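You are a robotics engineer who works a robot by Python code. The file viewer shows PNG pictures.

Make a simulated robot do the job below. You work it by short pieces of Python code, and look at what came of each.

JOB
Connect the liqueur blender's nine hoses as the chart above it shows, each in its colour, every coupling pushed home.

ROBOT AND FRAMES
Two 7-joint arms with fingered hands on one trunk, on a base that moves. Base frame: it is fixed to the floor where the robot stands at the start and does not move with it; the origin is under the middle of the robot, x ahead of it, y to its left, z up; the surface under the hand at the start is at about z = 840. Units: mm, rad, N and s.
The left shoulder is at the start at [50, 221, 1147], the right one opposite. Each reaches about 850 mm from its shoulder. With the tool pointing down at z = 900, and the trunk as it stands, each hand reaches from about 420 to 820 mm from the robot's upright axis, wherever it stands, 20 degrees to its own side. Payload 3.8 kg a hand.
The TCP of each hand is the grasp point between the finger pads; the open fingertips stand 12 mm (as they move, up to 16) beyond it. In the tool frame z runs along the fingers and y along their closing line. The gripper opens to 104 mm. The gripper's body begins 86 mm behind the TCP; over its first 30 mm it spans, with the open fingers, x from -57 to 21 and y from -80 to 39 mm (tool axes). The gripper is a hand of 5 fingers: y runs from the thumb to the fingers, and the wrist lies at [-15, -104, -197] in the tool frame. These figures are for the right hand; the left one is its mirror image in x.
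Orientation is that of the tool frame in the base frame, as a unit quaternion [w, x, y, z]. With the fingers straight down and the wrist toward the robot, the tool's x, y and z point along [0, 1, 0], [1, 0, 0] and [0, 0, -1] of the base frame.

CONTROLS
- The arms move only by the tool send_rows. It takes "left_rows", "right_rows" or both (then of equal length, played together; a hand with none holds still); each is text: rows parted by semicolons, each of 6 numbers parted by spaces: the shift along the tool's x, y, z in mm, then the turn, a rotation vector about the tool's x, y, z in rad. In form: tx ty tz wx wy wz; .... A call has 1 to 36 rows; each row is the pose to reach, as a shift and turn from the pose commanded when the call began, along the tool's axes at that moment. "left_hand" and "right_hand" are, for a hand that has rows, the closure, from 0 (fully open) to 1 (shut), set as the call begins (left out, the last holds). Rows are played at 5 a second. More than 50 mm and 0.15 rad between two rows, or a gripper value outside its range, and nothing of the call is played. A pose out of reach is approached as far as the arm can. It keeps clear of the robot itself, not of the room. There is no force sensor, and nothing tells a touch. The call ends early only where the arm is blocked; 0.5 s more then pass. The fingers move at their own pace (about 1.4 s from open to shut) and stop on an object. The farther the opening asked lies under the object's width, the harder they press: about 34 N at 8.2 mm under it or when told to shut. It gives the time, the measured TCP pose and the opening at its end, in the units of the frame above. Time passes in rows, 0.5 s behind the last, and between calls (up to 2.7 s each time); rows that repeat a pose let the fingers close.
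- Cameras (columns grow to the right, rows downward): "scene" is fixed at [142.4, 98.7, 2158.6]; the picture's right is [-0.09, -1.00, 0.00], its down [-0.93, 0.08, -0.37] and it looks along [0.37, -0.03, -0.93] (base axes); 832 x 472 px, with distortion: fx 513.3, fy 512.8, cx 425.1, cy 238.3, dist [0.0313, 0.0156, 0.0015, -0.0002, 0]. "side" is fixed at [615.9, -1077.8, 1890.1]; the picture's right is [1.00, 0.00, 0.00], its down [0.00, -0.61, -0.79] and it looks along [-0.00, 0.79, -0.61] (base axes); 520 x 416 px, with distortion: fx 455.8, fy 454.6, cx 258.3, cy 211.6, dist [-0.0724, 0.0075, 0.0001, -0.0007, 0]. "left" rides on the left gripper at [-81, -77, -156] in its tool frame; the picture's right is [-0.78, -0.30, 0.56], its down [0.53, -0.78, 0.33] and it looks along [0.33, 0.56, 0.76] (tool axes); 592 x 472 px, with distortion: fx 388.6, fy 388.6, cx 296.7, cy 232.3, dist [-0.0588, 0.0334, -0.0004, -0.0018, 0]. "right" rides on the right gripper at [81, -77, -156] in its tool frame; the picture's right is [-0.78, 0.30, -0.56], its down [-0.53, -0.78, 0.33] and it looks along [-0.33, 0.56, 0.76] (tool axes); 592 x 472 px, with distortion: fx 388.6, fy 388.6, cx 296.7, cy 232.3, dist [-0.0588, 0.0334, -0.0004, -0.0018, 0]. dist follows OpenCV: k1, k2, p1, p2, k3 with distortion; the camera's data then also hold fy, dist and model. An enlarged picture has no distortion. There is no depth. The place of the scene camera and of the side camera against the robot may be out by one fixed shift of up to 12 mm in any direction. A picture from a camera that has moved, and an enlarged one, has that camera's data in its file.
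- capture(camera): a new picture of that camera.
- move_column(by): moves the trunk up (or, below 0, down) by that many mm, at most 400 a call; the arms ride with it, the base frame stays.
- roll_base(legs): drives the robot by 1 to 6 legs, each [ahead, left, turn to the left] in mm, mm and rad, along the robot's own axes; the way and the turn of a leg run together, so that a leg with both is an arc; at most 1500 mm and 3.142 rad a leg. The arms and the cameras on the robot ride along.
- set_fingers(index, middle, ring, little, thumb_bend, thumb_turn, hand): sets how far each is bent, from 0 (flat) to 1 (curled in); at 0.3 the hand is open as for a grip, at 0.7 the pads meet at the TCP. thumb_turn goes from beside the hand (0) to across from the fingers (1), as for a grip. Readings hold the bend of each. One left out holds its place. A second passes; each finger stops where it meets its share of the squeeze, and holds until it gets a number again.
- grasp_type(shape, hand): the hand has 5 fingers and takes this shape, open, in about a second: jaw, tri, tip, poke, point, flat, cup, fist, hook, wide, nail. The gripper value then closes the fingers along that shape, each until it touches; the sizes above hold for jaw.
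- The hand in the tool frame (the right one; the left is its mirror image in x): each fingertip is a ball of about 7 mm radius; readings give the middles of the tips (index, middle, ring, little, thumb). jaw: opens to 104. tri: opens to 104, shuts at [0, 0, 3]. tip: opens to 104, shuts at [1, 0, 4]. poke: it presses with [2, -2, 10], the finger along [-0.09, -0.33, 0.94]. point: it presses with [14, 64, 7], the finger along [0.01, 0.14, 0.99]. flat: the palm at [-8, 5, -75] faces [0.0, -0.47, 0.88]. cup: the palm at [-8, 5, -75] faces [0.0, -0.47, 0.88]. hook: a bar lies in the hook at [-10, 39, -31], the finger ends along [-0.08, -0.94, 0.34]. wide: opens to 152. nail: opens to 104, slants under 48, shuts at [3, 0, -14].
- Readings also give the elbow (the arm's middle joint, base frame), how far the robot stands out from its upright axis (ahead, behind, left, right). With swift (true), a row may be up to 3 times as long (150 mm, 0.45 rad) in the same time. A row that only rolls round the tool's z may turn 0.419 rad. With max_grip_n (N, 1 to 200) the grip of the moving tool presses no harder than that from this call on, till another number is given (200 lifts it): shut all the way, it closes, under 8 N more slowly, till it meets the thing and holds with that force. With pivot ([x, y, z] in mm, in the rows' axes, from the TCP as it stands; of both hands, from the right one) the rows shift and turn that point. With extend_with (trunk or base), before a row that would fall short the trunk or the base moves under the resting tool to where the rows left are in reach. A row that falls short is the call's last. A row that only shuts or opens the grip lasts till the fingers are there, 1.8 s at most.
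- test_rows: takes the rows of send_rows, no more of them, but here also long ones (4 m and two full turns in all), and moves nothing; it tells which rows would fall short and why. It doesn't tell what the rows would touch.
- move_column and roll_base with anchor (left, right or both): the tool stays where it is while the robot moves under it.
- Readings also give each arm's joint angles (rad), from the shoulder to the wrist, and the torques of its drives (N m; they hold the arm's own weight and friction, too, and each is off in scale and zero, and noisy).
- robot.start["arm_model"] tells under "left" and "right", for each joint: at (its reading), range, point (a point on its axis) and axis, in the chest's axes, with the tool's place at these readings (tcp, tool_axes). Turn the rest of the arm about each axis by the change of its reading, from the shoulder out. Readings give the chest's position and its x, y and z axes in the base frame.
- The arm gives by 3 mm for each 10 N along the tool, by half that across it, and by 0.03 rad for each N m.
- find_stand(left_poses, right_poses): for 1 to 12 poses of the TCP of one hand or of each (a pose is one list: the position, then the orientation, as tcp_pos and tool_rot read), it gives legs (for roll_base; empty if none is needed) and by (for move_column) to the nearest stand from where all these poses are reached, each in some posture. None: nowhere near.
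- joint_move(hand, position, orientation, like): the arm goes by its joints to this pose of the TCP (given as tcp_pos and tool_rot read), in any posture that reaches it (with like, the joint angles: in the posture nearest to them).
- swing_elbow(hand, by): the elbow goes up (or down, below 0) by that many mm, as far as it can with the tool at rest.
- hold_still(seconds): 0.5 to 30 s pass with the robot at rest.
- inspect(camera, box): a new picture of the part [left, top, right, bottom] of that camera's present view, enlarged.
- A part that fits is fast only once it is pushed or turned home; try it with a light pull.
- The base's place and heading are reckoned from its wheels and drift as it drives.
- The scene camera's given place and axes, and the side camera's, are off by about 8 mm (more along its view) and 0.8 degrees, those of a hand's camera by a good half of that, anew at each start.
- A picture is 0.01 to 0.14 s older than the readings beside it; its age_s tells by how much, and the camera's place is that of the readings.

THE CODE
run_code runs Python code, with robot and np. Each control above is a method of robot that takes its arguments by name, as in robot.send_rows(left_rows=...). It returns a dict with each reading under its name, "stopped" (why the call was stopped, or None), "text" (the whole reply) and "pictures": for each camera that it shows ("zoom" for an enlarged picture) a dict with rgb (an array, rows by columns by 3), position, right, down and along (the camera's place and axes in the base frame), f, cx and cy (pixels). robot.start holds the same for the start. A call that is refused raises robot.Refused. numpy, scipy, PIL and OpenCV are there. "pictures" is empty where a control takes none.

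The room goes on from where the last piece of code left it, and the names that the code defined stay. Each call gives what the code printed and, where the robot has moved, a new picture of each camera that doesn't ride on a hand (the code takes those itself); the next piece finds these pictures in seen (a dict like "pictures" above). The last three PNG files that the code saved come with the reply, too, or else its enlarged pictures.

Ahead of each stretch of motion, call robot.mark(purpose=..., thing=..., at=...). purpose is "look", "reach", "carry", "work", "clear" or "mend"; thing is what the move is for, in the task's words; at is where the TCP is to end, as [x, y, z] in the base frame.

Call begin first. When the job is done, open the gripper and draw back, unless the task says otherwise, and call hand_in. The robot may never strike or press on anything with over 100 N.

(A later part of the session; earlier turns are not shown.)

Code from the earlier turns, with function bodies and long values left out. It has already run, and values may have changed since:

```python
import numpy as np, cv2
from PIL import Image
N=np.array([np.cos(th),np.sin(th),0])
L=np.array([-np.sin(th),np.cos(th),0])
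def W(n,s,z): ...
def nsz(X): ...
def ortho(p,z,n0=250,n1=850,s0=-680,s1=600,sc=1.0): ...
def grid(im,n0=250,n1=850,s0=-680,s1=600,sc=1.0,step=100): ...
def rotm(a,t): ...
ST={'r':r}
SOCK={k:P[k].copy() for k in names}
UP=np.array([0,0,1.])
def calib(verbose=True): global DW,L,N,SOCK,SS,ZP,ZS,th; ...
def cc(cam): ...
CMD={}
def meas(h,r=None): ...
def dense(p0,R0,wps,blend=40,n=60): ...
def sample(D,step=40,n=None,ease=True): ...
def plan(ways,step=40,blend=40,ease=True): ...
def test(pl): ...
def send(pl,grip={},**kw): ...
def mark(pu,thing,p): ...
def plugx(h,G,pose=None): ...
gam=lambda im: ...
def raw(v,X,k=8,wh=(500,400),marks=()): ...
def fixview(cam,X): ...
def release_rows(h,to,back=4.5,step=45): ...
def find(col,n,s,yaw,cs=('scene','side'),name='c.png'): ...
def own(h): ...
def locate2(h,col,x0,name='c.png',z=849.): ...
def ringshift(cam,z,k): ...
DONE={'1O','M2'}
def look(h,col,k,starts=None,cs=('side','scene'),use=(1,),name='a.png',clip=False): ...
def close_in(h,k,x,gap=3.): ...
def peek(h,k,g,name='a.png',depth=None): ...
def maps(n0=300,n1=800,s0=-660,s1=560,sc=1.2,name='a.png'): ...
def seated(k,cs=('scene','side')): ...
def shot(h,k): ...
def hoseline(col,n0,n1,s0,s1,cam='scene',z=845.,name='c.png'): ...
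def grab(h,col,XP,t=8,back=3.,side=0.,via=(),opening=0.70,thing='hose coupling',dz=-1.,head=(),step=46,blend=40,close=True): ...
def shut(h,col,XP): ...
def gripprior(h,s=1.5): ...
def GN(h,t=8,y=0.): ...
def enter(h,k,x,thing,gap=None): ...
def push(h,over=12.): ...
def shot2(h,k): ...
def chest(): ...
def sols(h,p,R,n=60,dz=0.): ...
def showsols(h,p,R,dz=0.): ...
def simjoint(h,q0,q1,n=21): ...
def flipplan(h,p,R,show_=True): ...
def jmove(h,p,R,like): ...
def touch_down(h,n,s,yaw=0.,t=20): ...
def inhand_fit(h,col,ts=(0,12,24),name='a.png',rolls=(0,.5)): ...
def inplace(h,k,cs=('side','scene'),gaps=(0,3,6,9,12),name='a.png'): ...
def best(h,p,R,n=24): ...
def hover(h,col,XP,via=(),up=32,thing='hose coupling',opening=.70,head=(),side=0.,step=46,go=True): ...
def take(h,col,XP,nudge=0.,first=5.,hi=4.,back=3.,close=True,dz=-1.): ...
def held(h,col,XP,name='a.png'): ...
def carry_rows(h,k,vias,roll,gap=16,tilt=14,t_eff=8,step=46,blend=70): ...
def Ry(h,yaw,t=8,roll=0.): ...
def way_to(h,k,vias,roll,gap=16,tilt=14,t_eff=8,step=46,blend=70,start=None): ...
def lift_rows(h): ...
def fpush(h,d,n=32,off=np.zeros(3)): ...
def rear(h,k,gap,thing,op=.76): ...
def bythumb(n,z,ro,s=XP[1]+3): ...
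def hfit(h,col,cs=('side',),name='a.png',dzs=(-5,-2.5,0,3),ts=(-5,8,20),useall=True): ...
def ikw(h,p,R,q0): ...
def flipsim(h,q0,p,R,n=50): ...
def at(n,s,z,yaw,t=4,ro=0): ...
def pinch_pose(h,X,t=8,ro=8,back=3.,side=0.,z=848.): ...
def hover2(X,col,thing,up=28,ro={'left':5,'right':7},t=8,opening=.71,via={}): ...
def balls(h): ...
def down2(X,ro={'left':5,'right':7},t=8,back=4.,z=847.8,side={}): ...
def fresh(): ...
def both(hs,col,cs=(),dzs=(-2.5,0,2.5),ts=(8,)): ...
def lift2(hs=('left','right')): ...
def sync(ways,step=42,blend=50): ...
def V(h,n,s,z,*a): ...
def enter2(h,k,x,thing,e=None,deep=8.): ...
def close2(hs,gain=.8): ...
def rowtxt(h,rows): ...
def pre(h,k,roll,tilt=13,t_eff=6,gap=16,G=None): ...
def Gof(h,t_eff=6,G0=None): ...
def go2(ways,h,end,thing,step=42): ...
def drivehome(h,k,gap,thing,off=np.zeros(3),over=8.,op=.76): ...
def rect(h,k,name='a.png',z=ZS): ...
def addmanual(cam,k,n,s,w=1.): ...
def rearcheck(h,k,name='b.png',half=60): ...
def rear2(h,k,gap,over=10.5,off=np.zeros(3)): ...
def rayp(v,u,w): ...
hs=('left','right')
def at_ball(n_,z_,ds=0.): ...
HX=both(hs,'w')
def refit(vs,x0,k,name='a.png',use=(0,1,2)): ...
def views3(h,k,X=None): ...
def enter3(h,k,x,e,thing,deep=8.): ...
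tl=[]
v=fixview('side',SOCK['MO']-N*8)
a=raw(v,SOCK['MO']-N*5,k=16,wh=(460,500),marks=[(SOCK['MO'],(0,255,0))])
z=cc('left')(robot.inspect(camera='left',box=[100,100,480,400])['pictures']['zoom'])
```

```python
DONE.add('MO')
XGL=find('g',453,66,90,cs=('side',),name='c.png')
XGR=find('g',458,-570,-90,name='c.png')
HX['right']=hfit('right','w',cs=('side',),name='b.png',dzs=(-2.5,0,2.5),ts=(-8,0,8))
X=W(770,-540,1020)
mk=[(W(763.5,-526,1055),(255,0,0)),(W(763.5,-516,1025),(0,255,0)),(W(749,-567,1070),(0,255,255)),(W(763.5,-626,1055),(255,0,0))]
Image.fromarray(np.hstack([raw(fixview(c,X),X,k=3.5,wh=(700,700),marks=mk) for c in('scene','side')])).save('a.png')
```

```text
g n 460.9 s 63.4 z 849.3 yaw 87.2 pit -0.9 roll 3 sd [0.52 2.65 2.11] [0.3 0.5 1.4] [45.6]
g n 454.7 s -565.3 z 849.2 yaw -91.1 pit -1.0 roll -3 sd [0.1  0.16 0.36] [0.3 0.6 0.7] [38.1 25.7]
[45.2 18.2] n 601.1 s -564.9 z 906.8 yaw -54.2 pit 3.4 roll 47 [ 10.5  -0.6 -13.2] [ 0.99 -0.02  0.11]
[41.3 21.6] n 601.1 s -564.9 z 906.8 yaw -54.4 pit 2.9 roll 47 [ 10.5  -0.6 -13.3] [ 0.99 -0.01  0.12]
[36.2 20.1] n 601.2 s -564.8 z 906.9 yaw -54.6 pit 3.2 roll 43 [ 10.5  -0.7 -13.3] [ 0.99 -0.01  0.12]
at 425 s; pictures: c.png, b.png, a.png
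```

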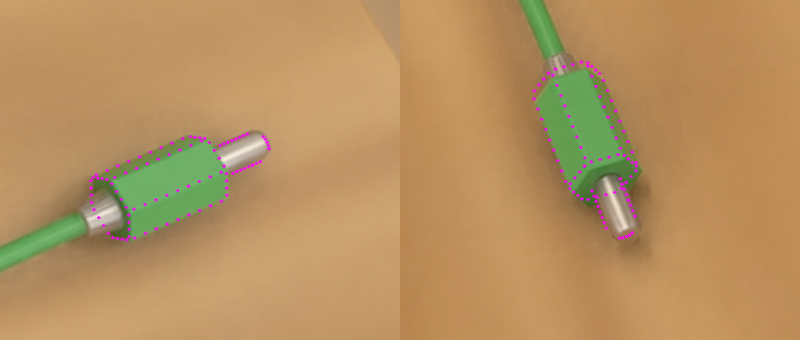

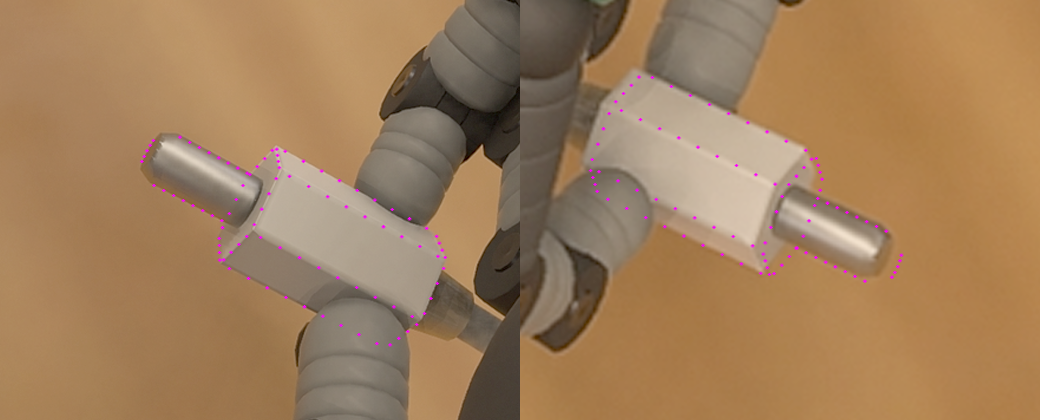

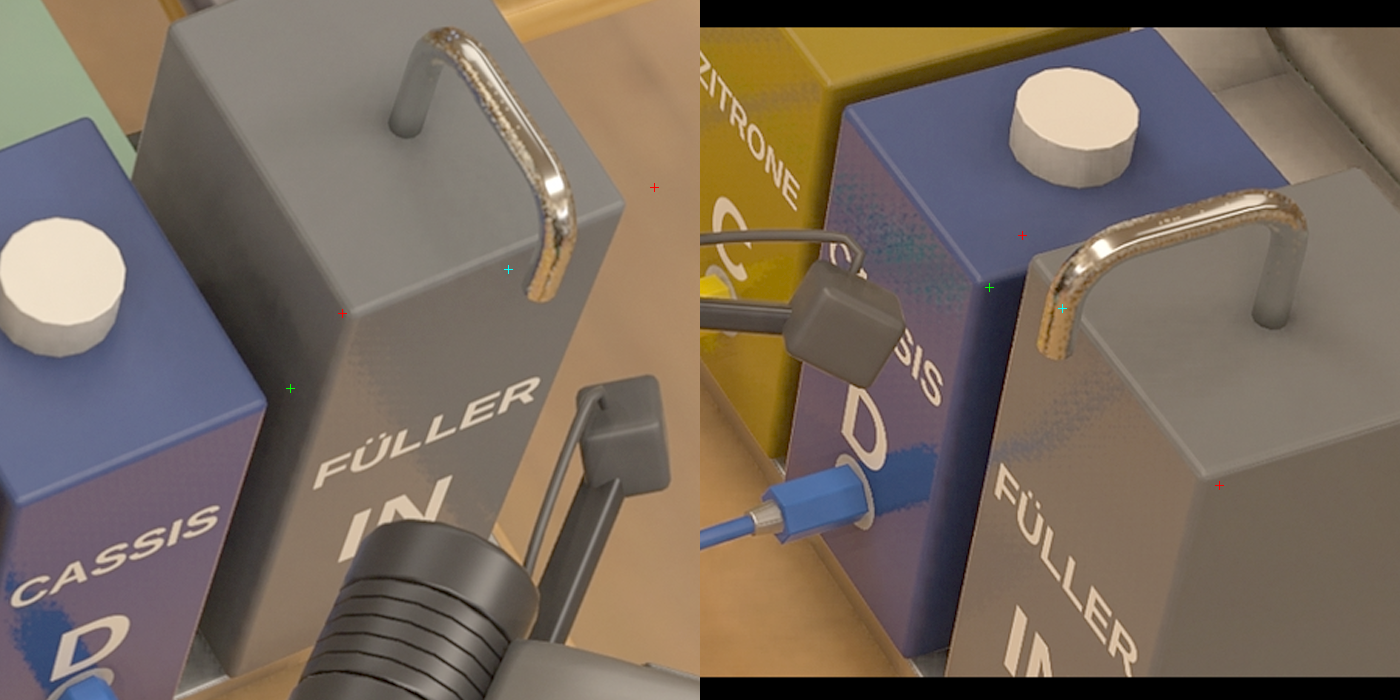

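```python
PL=pinch_pose('left',XGL,t=8,ro=6)
rl=release_rows('left',[V('left',610,-30,948,32,10,7),(PL[0]+UP*62,PL[1]),(PL[0]+UP*28,PL[1])],back=5,step=44)
p,R,e=pre('right','F',0,tilt=13,G=Gof('right',6))
Y=rotm(UP,np.radians(2)); tipw=SOCK['F']-N*16; p=tipw+Y@(p-tipw); R=Y@R; e=(tipw+Y@(e[0]-tipw),Y@e[1])
wr=[V('right',640,-566,895,-27,15,3),(p-N*32+UP*9,R),(p,R)]
n_=len(rl); d_=dense(*CMD['right'],wr,35); print(n_,len(sample(d_,40,None,True)))
rr=[CMD['right']]*3+sample(d_,40,n_-3,True)
for a,b in zip(rl,rr): print(nsz(a[0]).round(0),nsz(b[0]).round(0),'cam',nsz(b[0]+b[1]@np.array([85,-84,-165.])).round(0))
t=test({'left':rl+[PL],'right':rr+[e]}); print(t[:400]); print('cam at end',nsz(e[0]+e[1]@np.array([85,-84,-165.])).round(0))
```

```text
17 11
[731. -95. 876.] [ 598. -555.  893.] cam [ 685. -561. 1077.]
[731. -95. 876.] [ 598. -555.  893.] cam [ 685. -561. 1077.]
[725. -92. 896.] [ 598. -555.  893.] cam [ 685. -561. 1077.]
[702. -80. 915.] [ 602. -556.  893.] cam [ 689. -557. 1077.]
[680. -68. 923.] [ 609. -558.  894.] cam [ 694. -549. 1078.]
[659. -56. 931.] [ 616. -560.  894.] cam [ 699. -541. 1079.]
[637. -45. 939.] [ 623. -562.  894.] cam [ 703. -534. 1080.]
[615. -33. 945.] [ 631. -564.  895.] cam [ 706. -526. 1080.]
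[595. -21. 942.] [ 638. -565.  894.] cam [ 708. -520. 1080.]
[575.  -8. 935.] [ 645. -567.  892.] cam [ 709. -513. 1078.]
[555.   4. 928.] [ 652. -569.  890.] cam [ 710. -508. 1075.]
[535.  16. 921.] [ 658. -571.  887.] cam [ 709. -503. 1072.]
[515.  28. 914.] [ 665. -573.  883.] cam [ 708. -499. 1068.]
[495.  40. 907.] [ 672. -575.  880.] cam [ 707. -496. 1065.]
[475.  53. 899.] [ 681. -577.  877.] cam [ 707. -493. 1061.]
[463.  60. 878.] [ 702. -577.  870.] cam [ 726. -492. 1054.]
[463.  60. 861.] [ 713. -577.  867.] cam [ 736. -492. 1051.]
every row is in reach
left fingertips at the last pose, as now bent (base frame): [[401.0, 213.0, 845.0], [418.0, 201.0, 880.0], [425.0, 186.0, 886.0], [429.0, 175.0, 890.0], [424.0, 217.0, 848.0]]
right fingertips at the last pose, as now bent (base frame): [[914.0, -288.0, 888.0], [884.0, -283.0, 924.0], [867.0, -288.0, 925.0], [855.0, -292.0, 927.0], [902.0, -262.0, 888.0]]
cam at end [ 778. -491. 1058.]
at 425 s; pictures: scene, side
```

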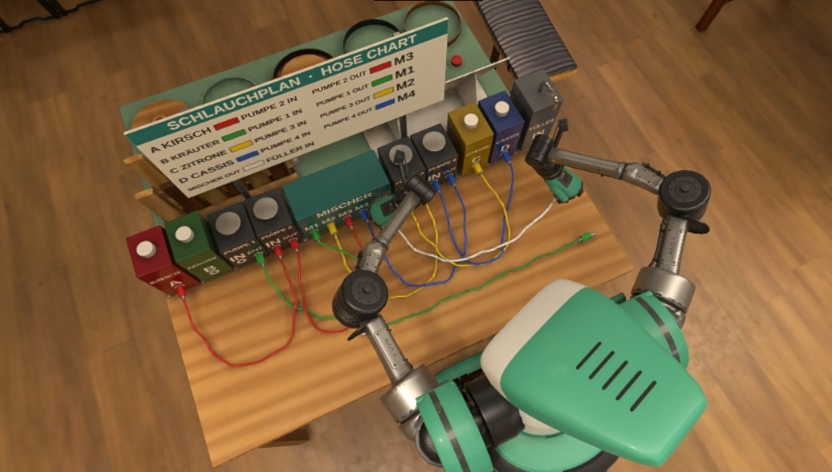

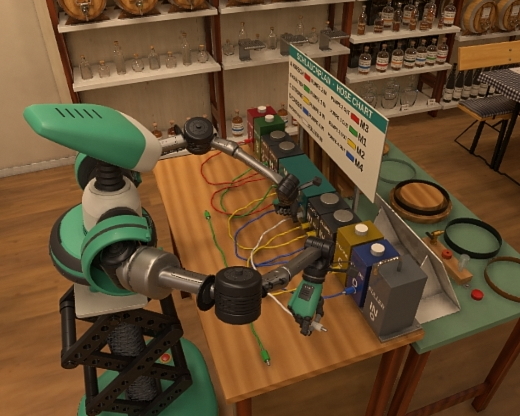

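```python
wr=[V('right',642,-566,915,-27,15,3),(p-N*30+UP*16,R),(p,R)]
rr=[CMD['right']]*3+sample(dense(*CMD['right'],wr,35),40,n_-3,True)
mark('carry','white hose to FÜLLER IN',p)
r=send({'left':rl,'right':rr},{'left':.72})
x,g,vs=look('right','w','F',starts=[plugx('right',Gof('right',t)) for t in(-8,0,8)],use=(1,2)); rect('right','F','b.png')
```

```text
left 17 rows at [463.8  56.8 860.4] err [ 0.5 -3.  -0.8] [-1.  2.  3.] w 28.4 q [ 1.95  0.98 -2.14  1.99 -1.23  1.62  0.92]
right 17 rows at [ 713.5 -579.2  867.6] err [ 0.9 -1.8  0.3] [ 2. -1. -5.] w 12.9 q [ 1.92  0.88 -2.18  1.6  -2.14  1.37 -0.61]
rings [array([-0.9, -2.7]), array([-0.1,  0.1]), None]
62.7 n 717.8 s -578.4 z 880.9 yaw -2.6 pit 10.8 roll 24 [31.6 19.4 11.7] tip [-16.3  -5.1  -2.9]
51.2 n 715.0 s -577.7 z 881.5 yaw -1.3 pit 13.1 roll 42 [28.5 12.  10.7] tip [-19.3  -3.7  -1.2]
50.8 n 716.4 s -577.7 z 882.3 yaw -4.1 pit 7.0 roll 41 [27.7 13.6  9.5] tip [-17.5  -5.1  -3.5]
in hand [  8.4  -0.7 -11.2] [0.99 0.07 0.14]
-574.6518736413619 763.5252278619395
at 434 s; pictures: scene, side, a.png, b.png
```

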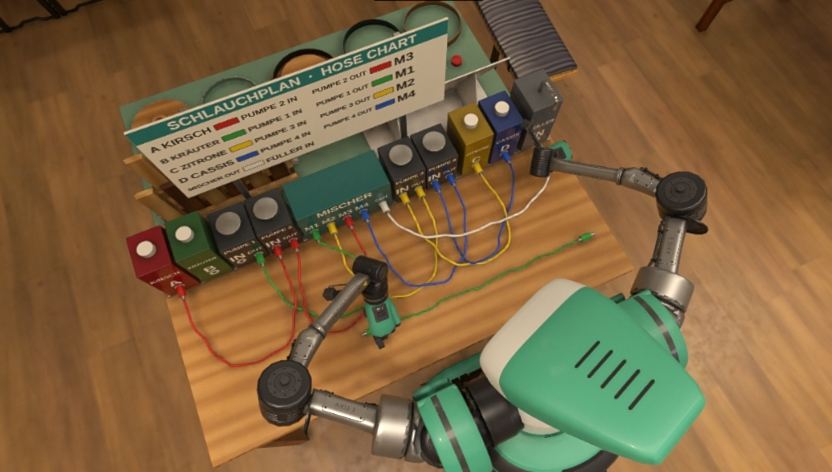

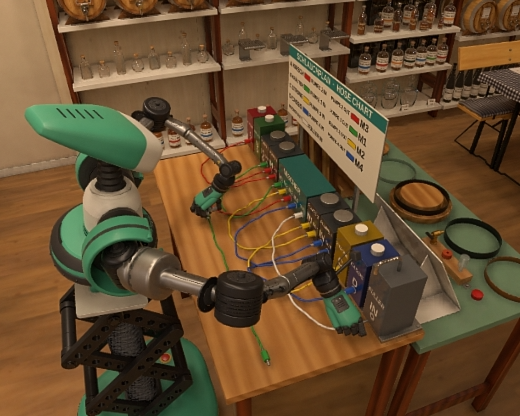

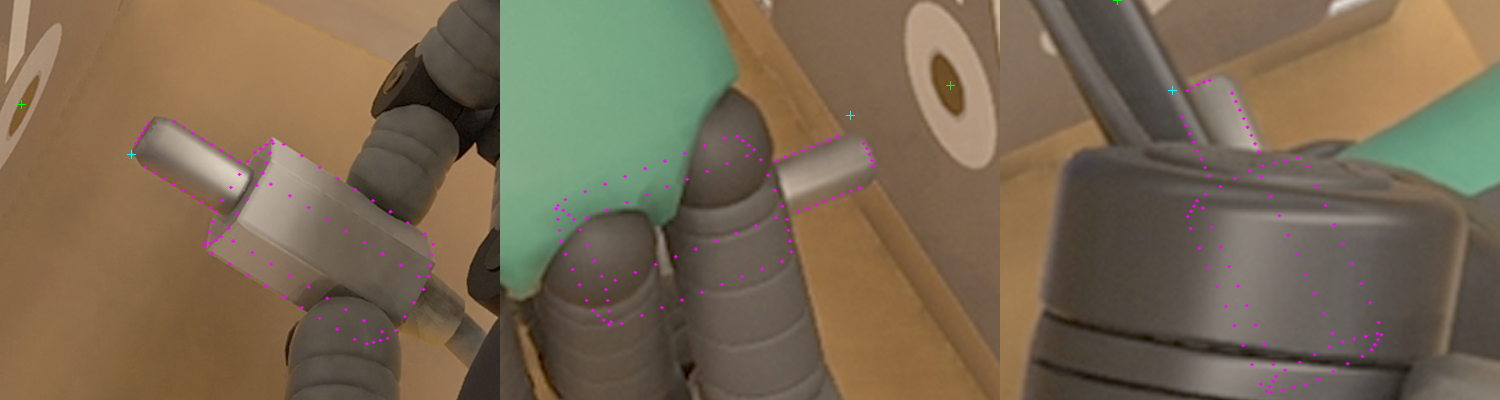

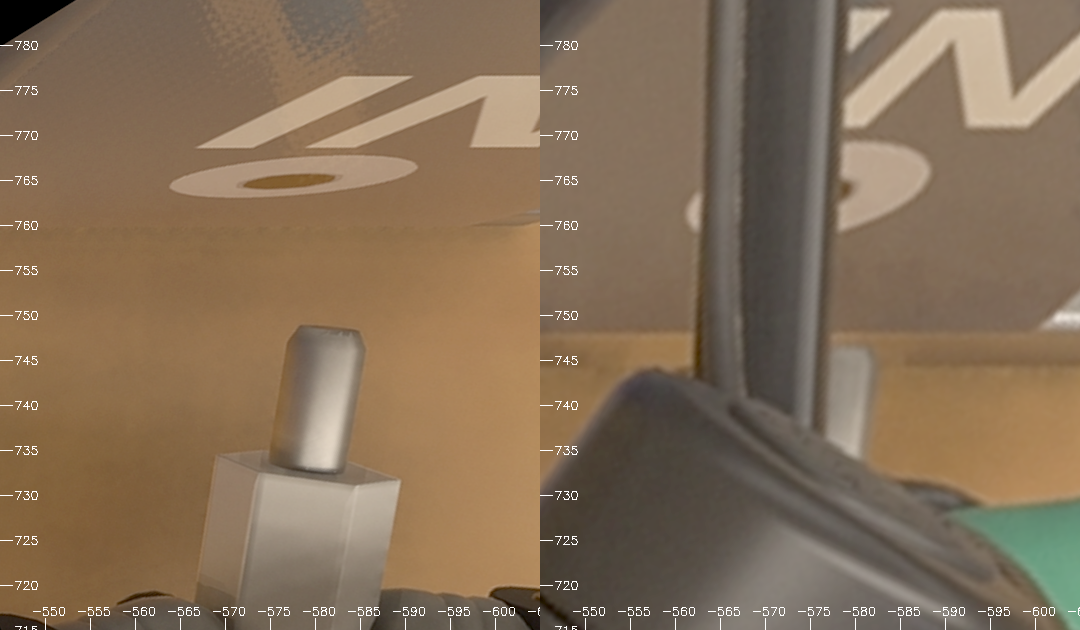

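```python
pb,Ra=CMD['right']; p1=pb+N*12.8+L*6.2+UP*3.2
mark('work','white hose into FÜLLER IN',p1)
send({'right':[(pb+N*6+L*4+UP*2,Ra),(p1,Ra)]})
vs=views3('right','F'); x=refit(vs,plugx('right',g),'F',use=(0,1)); rect('right','F','b.png')
```

```text
right 2 rows at [ 723.6 -574.1  869.9] err [-1.8 -2.9 -0.6] [3. 1. 4.] w 12.1 q [ 1.91  0.84 -2.16  1.54 -2.13  1.36 -0.63]
[None, array([-0.1, -0.1]), None]
n 726.7 s -573.4 z 884.7 yaw -4.3 pit 10.3 roll 35 [22.3 15.2] tip [-7.3 -0.9  0.6]
n 726.7 s -573.6 z 884.0 yaw -3.7 pit 12.1 roll 25 [17.6 15.9] tip [-7.6 -0.9  0.8]
n 727.1 s -573.2 z 885.0 yaw -1.7 pit 15.9 roll 34 [22.5 10.3] tip [-7.6  0.6  3.7]
-574.6518736413619 763.5252278619395
at 436 s; pictures: scene, side, a.png, b.png
```

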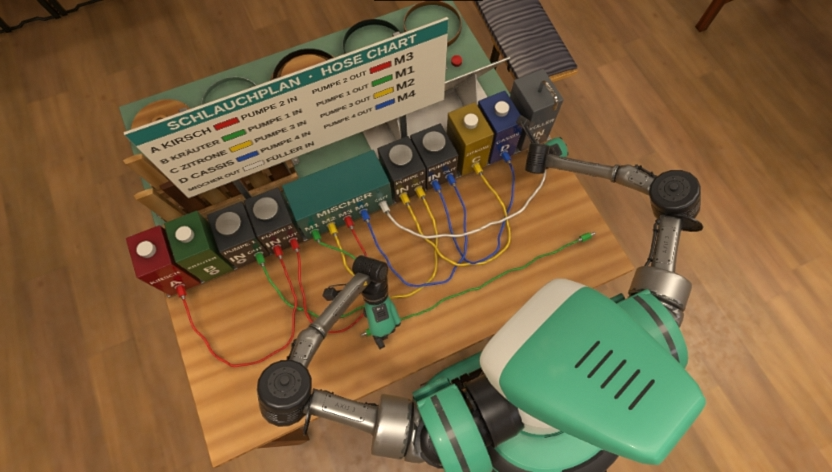

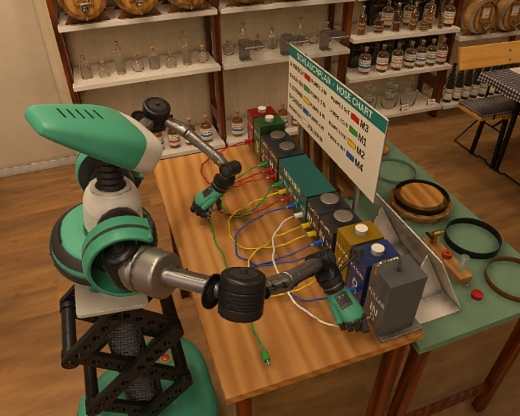

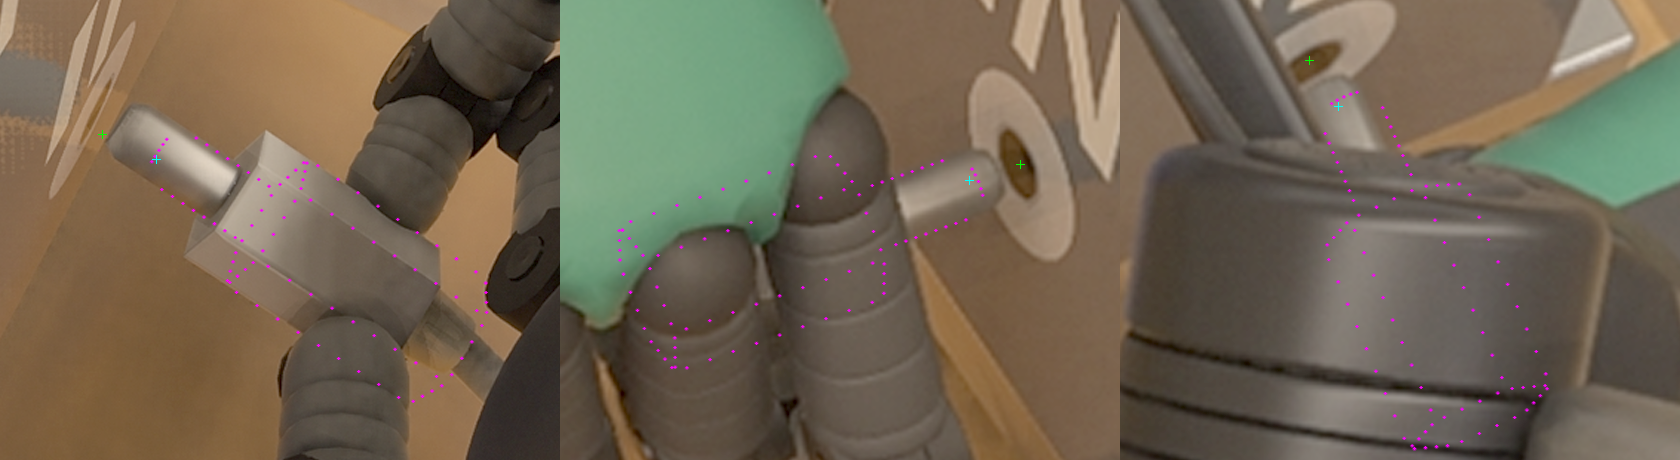

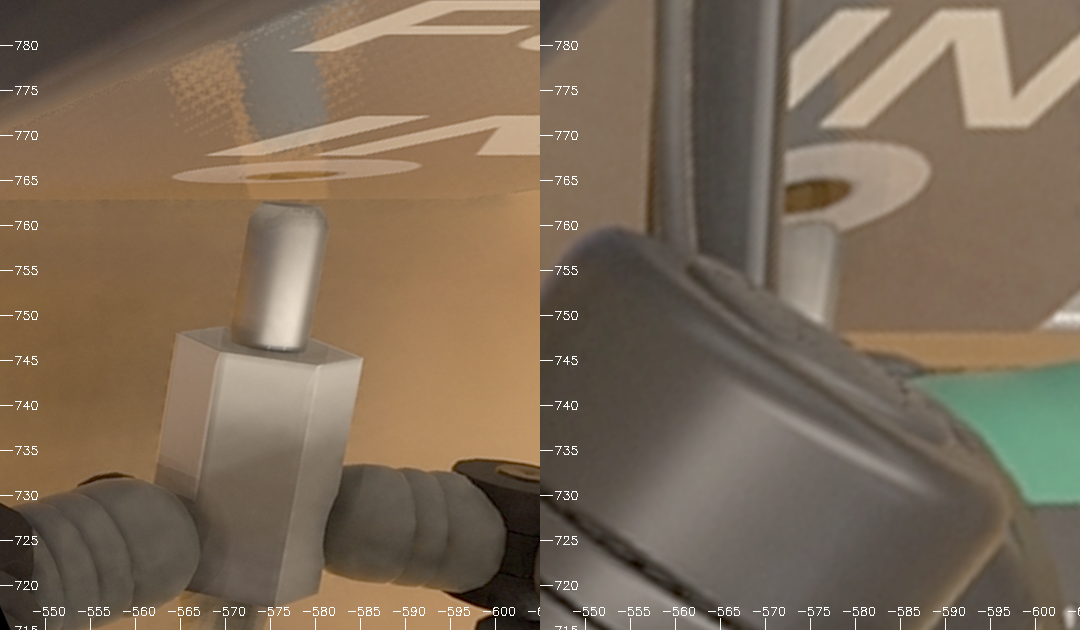

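```python
x=np.array([730.5,-572,883.5,np.radians(-5.5),np.radians(10),np.radians(45)])
r=enter3('right','F',x,(-3.8,0,-.3),'white hose into FÜLLER IN')
rect('right','F','a.png'); rearcheck('right','F')
```

```text
right 5 rows at [ 735.3 -576.3  875. ] err [-1.3 -2.3 -1. ] [1. 1. 3.] w 11.7 q [ 1.9   0.82 -2.15  1.49 -2.11  1.35 -0.66]
[[3.2, 11.6, -13.3], [-8.0, -2.7, -57.1], [-25.0, -5.8, -63.4], [-36.2, -6.4, -68.8], [2.6, -13.9, -14.8]]
-574.6518736413619 763.5252278619395
at 437 s; pictures: scene, side, a.png, b.png
```

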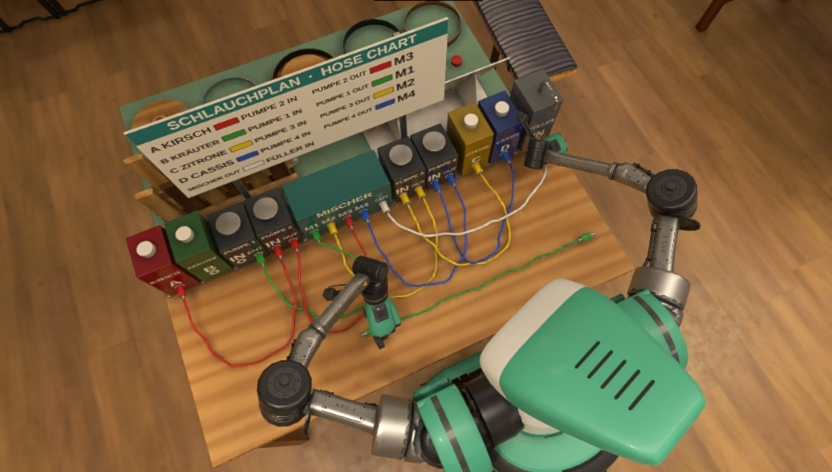

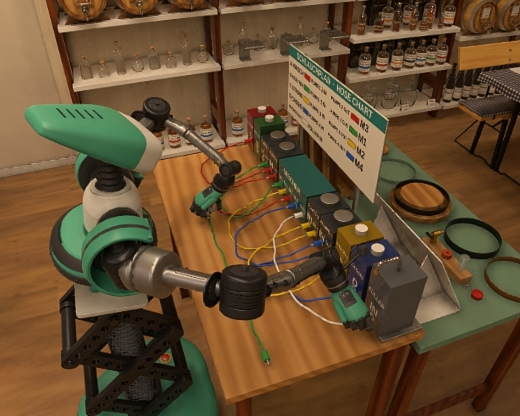

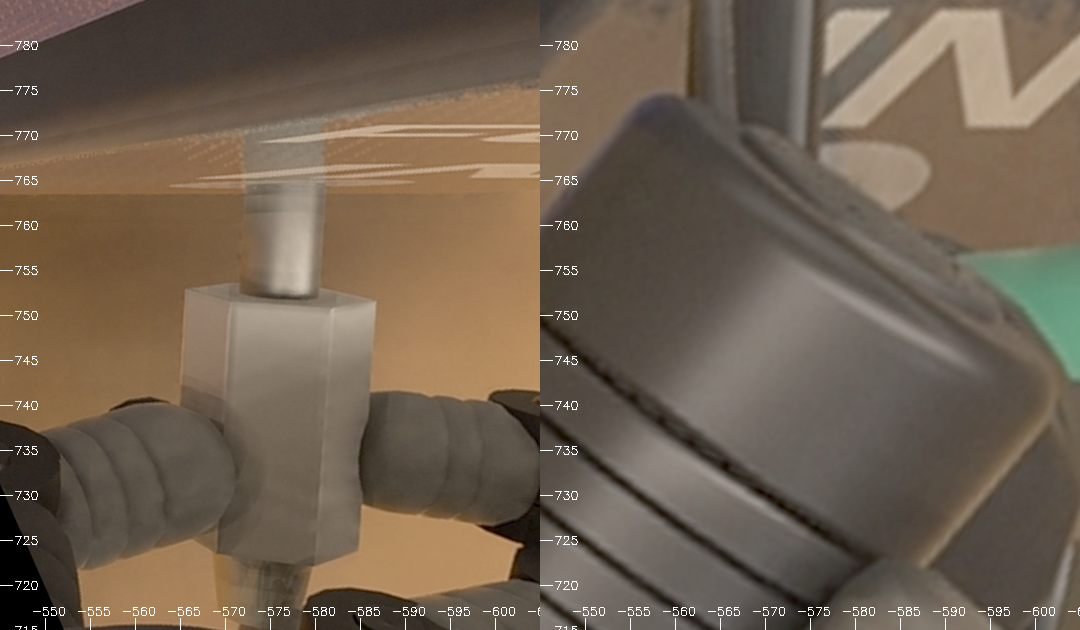

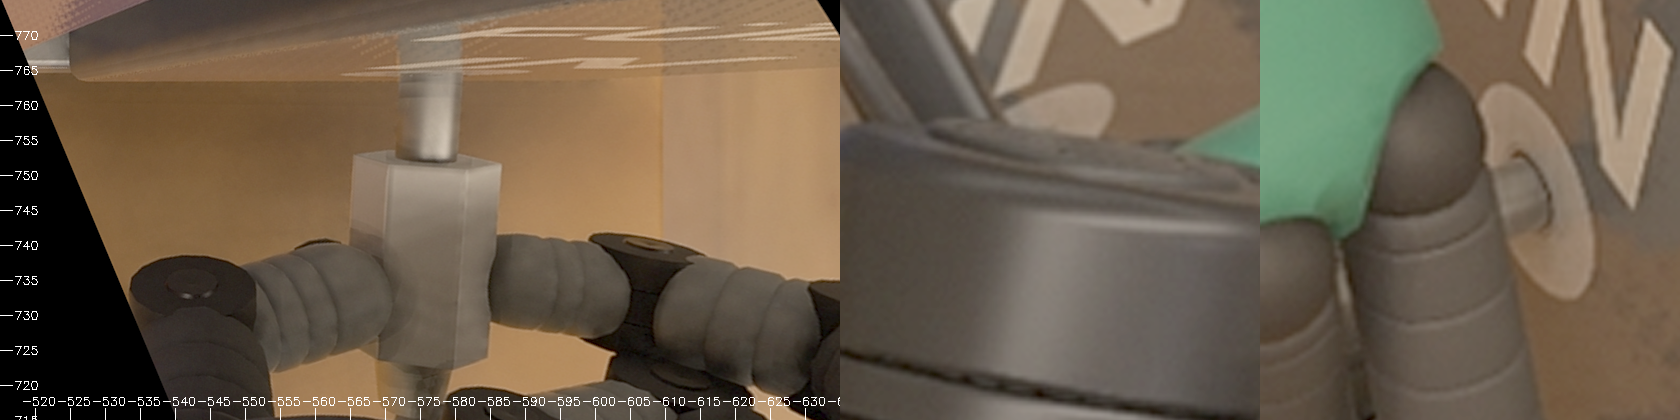

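```python
x,g=drivehome('right','F',12.3,'white hose into FÜLLER IN',over=7.5,op=.77,off=-L*1.0+UP*1.3)
rearcheck('right','F')
```

```text
right 5 rows at [ 749.  -578.2  875.7] err [-7.4 -3.2 -1.6] [-1.  4.  3.] w 8.9 q [ 1.88  0.78 -2.14  1.4  -2.09  1.34 -0.7 ]
[[3.2, 11.6, -13.3], [-7.6, -2.9, -58.4], [-24.4, -4.1, -65.4], [-37.2, -5.3, -70.3], [0.3, -13.6, -15.9]] [18.41, -1.04, 9.59, -5.46, -2.97, -1.54, 0.47]
advance 13.7
right 5 rows at [ 726.1 -575.2  874.2] err [-2.  -1.7 -1.8] [ 0. -0.  5.] w 24.5 q [ 1.91  0.85 -2.15  1.54 -2.13  1.37 -0.65]
F gap -2.1 n 751.0 s -575.2 z 890.2 yaw 0.4 pit 1.1 roll -22 [27.6]
F gap -2.1 n 751.0 s -575.2 z 890.2 yaw 0.4 pit 1.1 roll -22 [26.5]
F gap -2.1 n 751.0 s -575.2 z 890.2 yaw 0.4 pit 1.1 roll -22 [26.3]
in hand [28.8  1.  -7.1] [0.95 0.03 0.31]
at 440 s; pictures: scene, side, a.png, b.png
```

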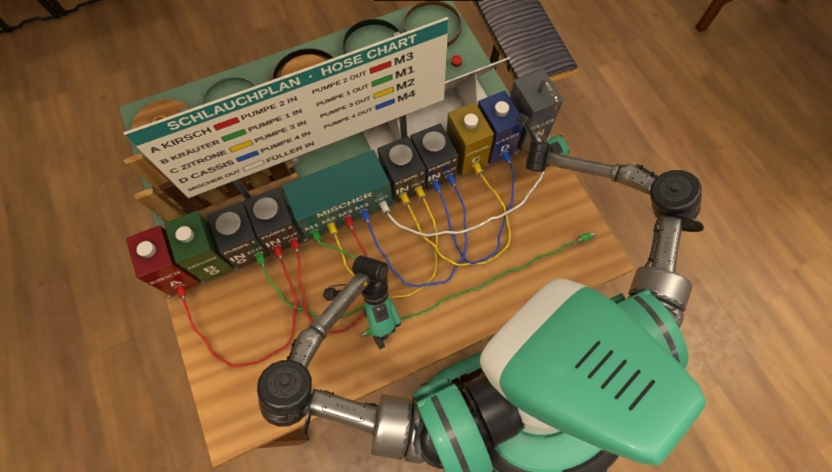

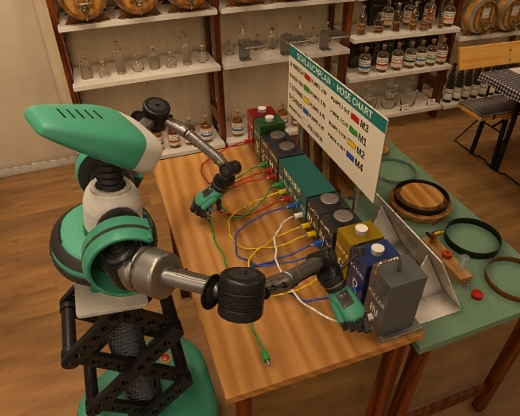

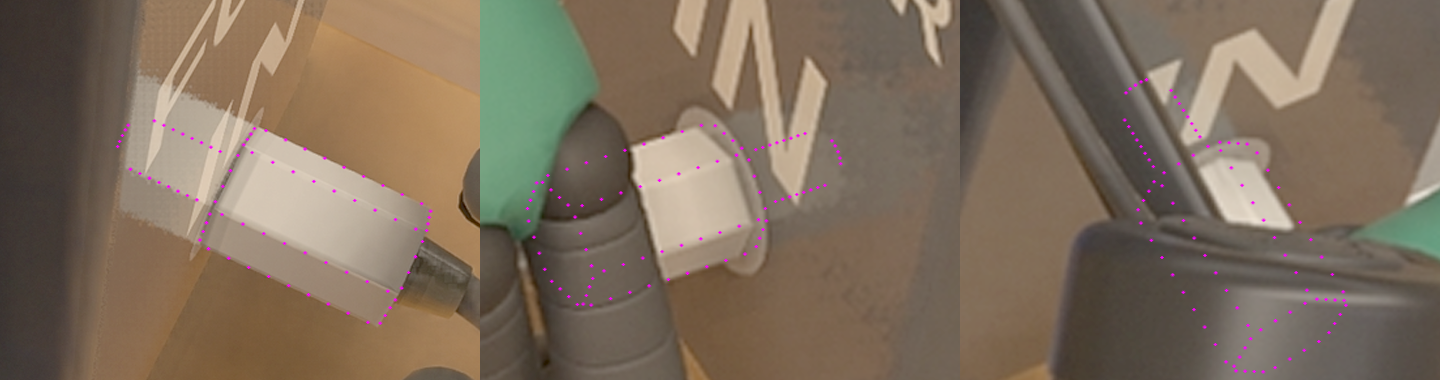

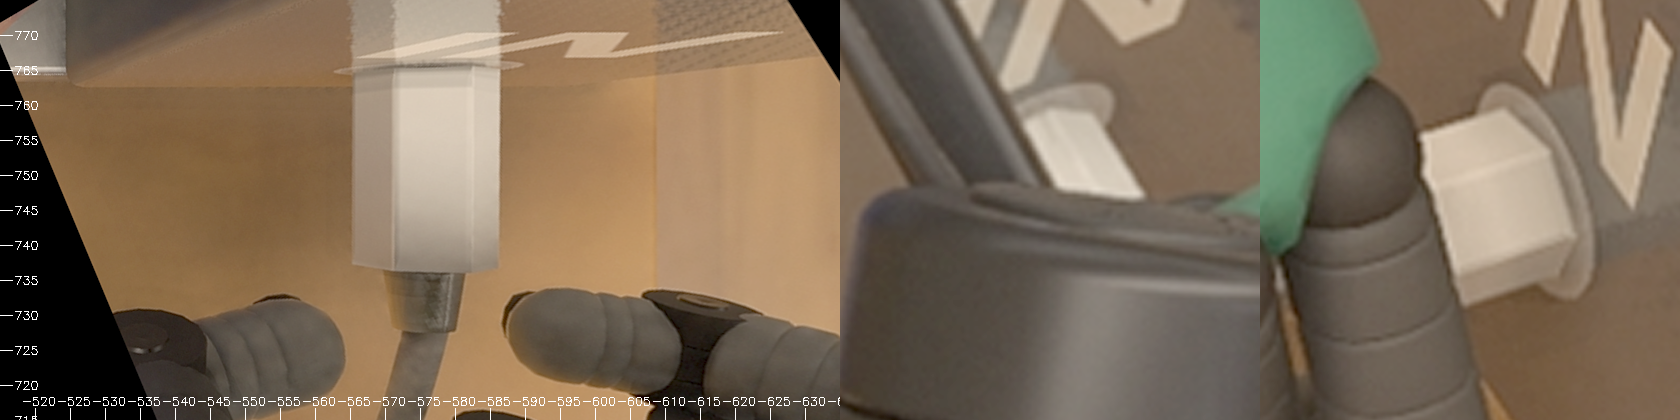

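```python
DONE.add('F')
pb,Ra=CMD['right']; PR=pinch_pose('right',XGR,t=8,ro=7,back=4.5)
wr=[(pb-Ra[:,2]*18-N*2,Ra),(pb-Ra[:,2]*42-N*10,Ra),V('right',590,-572,930,-40,13,4),(PR[0]+UP*58,PR[1]),(PR[0]+UP*28,PR[1])]
pl=plan({'right':wr},step=44,blend=22)
print(max(nsz(b[0]+b[1]@np.array([85,-84,-165.]))[0] for b in pl['right']))
t=test({'right':pl['right']+[PR]}); print(len(pl['right']),t[:300])
if t.startswith('every'):
    mark('reach','green hose, right coupling',PR[0]); send(pl,{'right':.72},max_grip_n=200)
    XX={'left':locate2('left','g',XGL,name='a.png',z=847.5),'right':locate2('right','g',XGR,name='b.png',z=847.5)}
    zl=cc('left')(robot.capture(camera='left')['pictures']['left'])
    Image.fromarray(grid(gam(ortho(zl,843,400,550,-20,180,5.)),400,550,-20,180,5.,10)).save('c.png')
```

```text
741.988644678323
15 every row is in reach
right fingertips at the last pose, as now bent (base frame): [[604.0, -374.0, 843.0], [618.0, -353.0, 879.0], [614.0, -336.0, 887.0], [610.0, -323.0, 891.0], [642.0, -360.0, 850.0]]
right 15 rows at [ 455.8 -562.4  859.9] err [ 0.3 -2.1 -1.7] [-4.  2.  2.] w 27.4 q [ 1.86  1.28 -2.05  1.97 -1.41  1.74  0.75]
plug n 462.8 s 66.2 z 847.5 yaw 88.4 pit -0.9 roll -7 [38.8] | free z 846.0
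plug n 455.4 s -567.5 z 847.5 yaw -89.6 pit -0.5 roll -3 [42.3] | free z 848.7
at 444 s; pictures: scene, side, a.png, b.png, c.png
```

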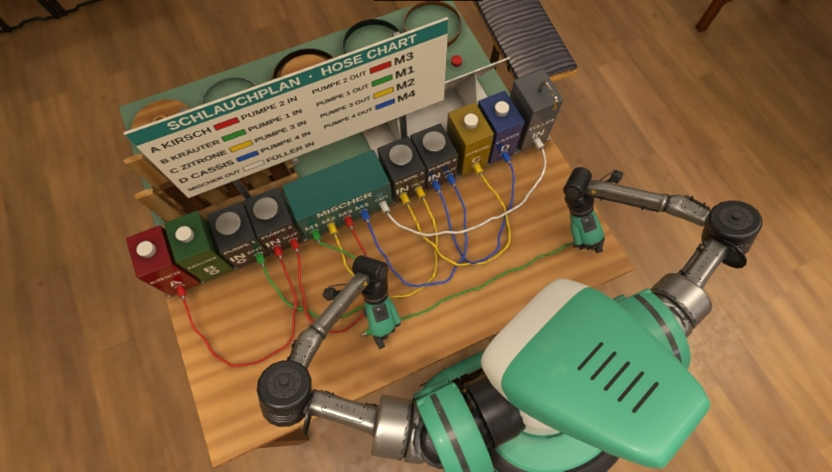

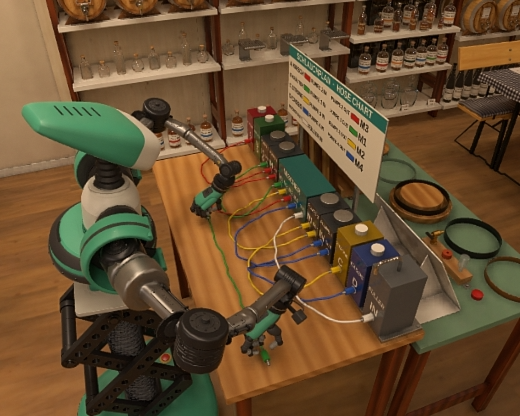

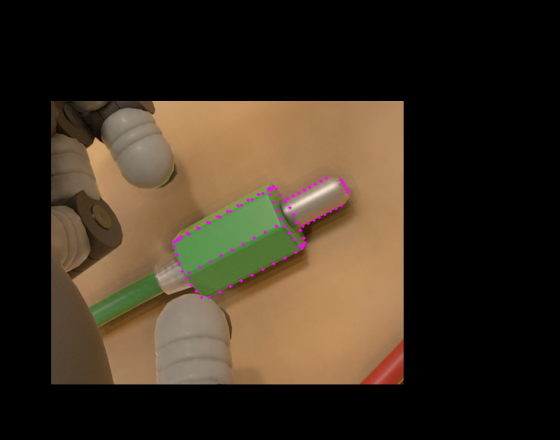

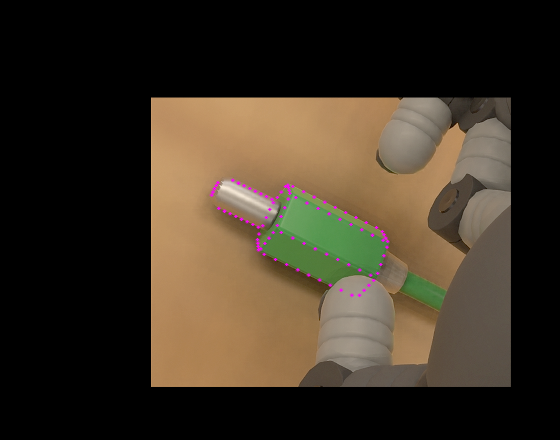

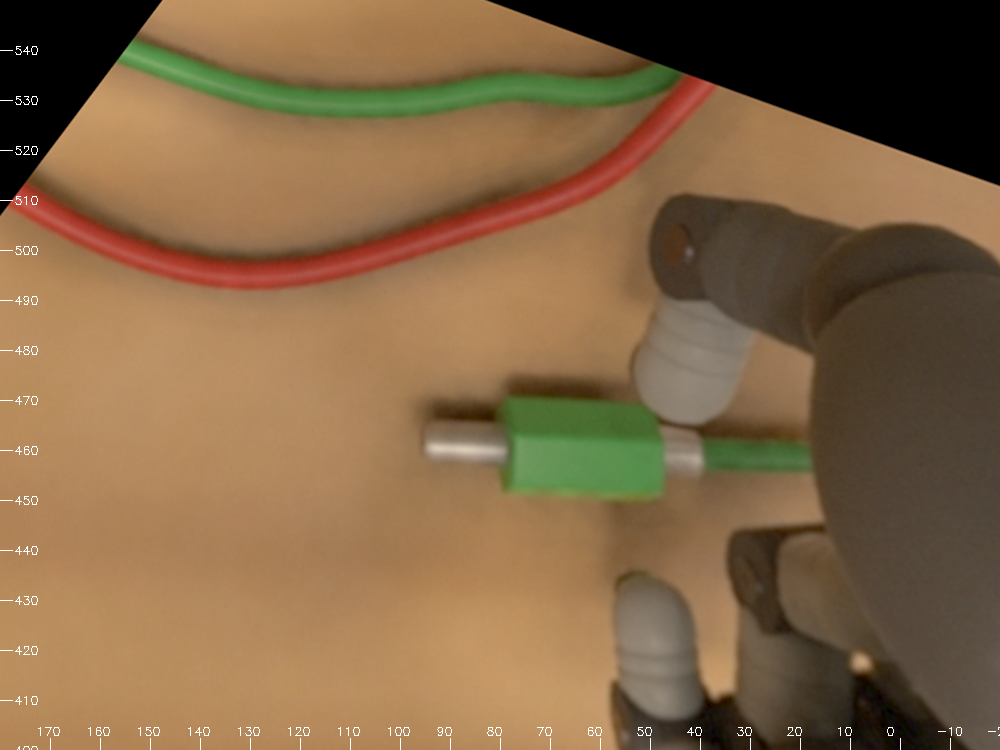

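```python
RO={'left':6,'right':7}
P={h:pinch_pose(h,XX[h],t=8,ro=RO[h],back=4.,z=847.6) for h in hs}; ST['P']=P; pl={}
for h in hs:
    e=(meas(h)[0]-CMD[h][0])*[.8,.8,0]-N*.8; p_,R_=P[h]; pl[h]=[(p_-e+UP*13,R_),(p_-e+UP*3,R_),(p_-e,R_)]
mark('reach','green hose, both couplings',P['left'][0]); send(pl)
for h in hs: print(h,'off',nsz(meas(h)[0]-P[h][0]).round(1),'balls',*np.round(balls(h),1))
Image.fromarray(np.hstack([gam(own(h)['rgb']) for h in hs])).save('a.png')
```

```text
left 3 rows at [464.7  61.7 834.1] err [-1.  -2.3  1.3] [-1.  4. -5.] w 28.4 q [ 1.83  0.96 -2.11  1.92 -1.29  1.58  0.9 ]
right 3 rows at [ 454.4 -562.3  834. ] err [-2.2 -1.   0.8] [-4.  5.  3.] w 28.1 q [ 1.8   1.25 -2.07  1.94 -1.45  1.68  0.72]
left off [-0.5  0.   1.3] balls [440.9  62.1 846.3] [482.2  61.4 851. ]
right off [-1.7  0.7  0.8] balls [ 432.8 -562.8  847.9] [ 474.3 -561.6  851.6]
at 445 s; pictures: scene, side, a.png
```

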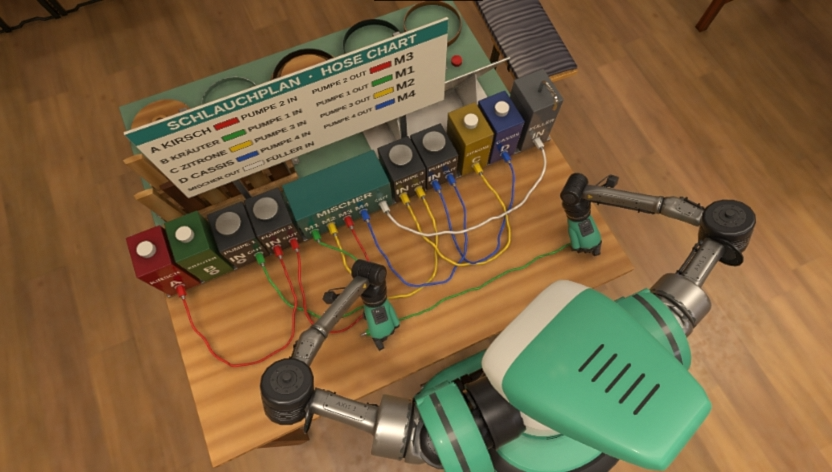

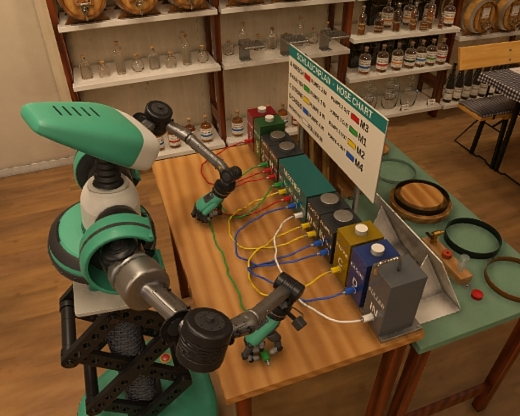

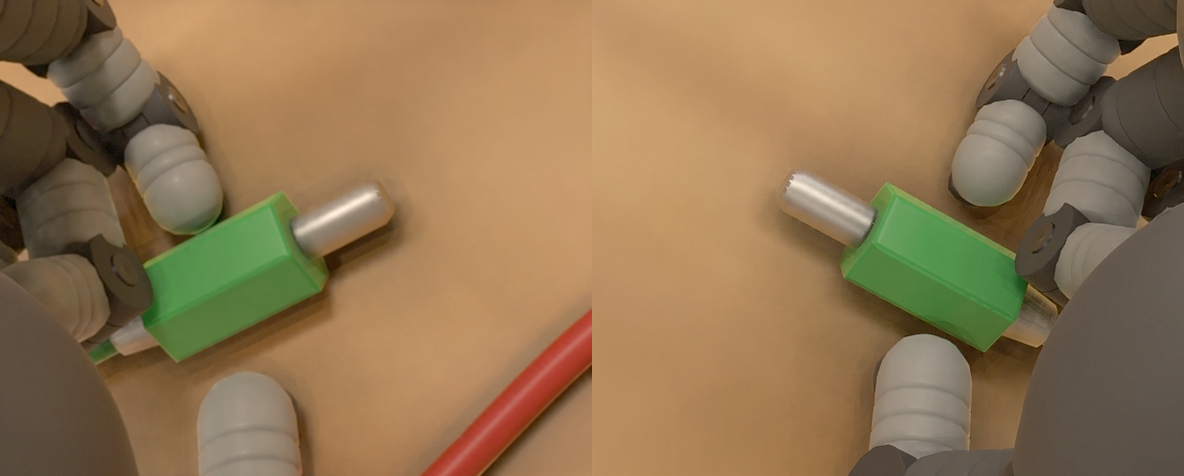

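```python
r=close2(hs)
if all(10.5<r[h+'_width']<16.2 for h in hs):
    mark('carry','green hose',CMD['left'][0]+UP*18)
    send(lift2(hs)); HX=both(hs,'g')
else:
    Image.fromarray(np.hstack([gam(own(h)['rgb']) for h in hs])).save('c.png')
```

```text
left 4 rows at [464.2  60.7 832.7] err [-1.9 -3.3 -0.1] [ 0.  3. -5.] w 16.1 q [ 1.83  0.96 -2.11  1.93 -1.29  1.58  0.9 ]
right 4 rows at [ 454.7 -562.7  833.5] err [-3.3 -0.9  1.3] [-5.  6.  3.] w 16.4 q [ 1.8   1.25 -2.07  1.93 -1.45  1.68  0.71]
left off [-1.  -1.  -0.1] balls [446.5  63.1 846.3] [475.8  61.1 849.8]
right off [-1.4  0.2  0.3] balls [ 443.2 -564.4  846.9] [ 474.7 -561.7  850.7]
at 446 s; pictures: scene, side, c.png
```

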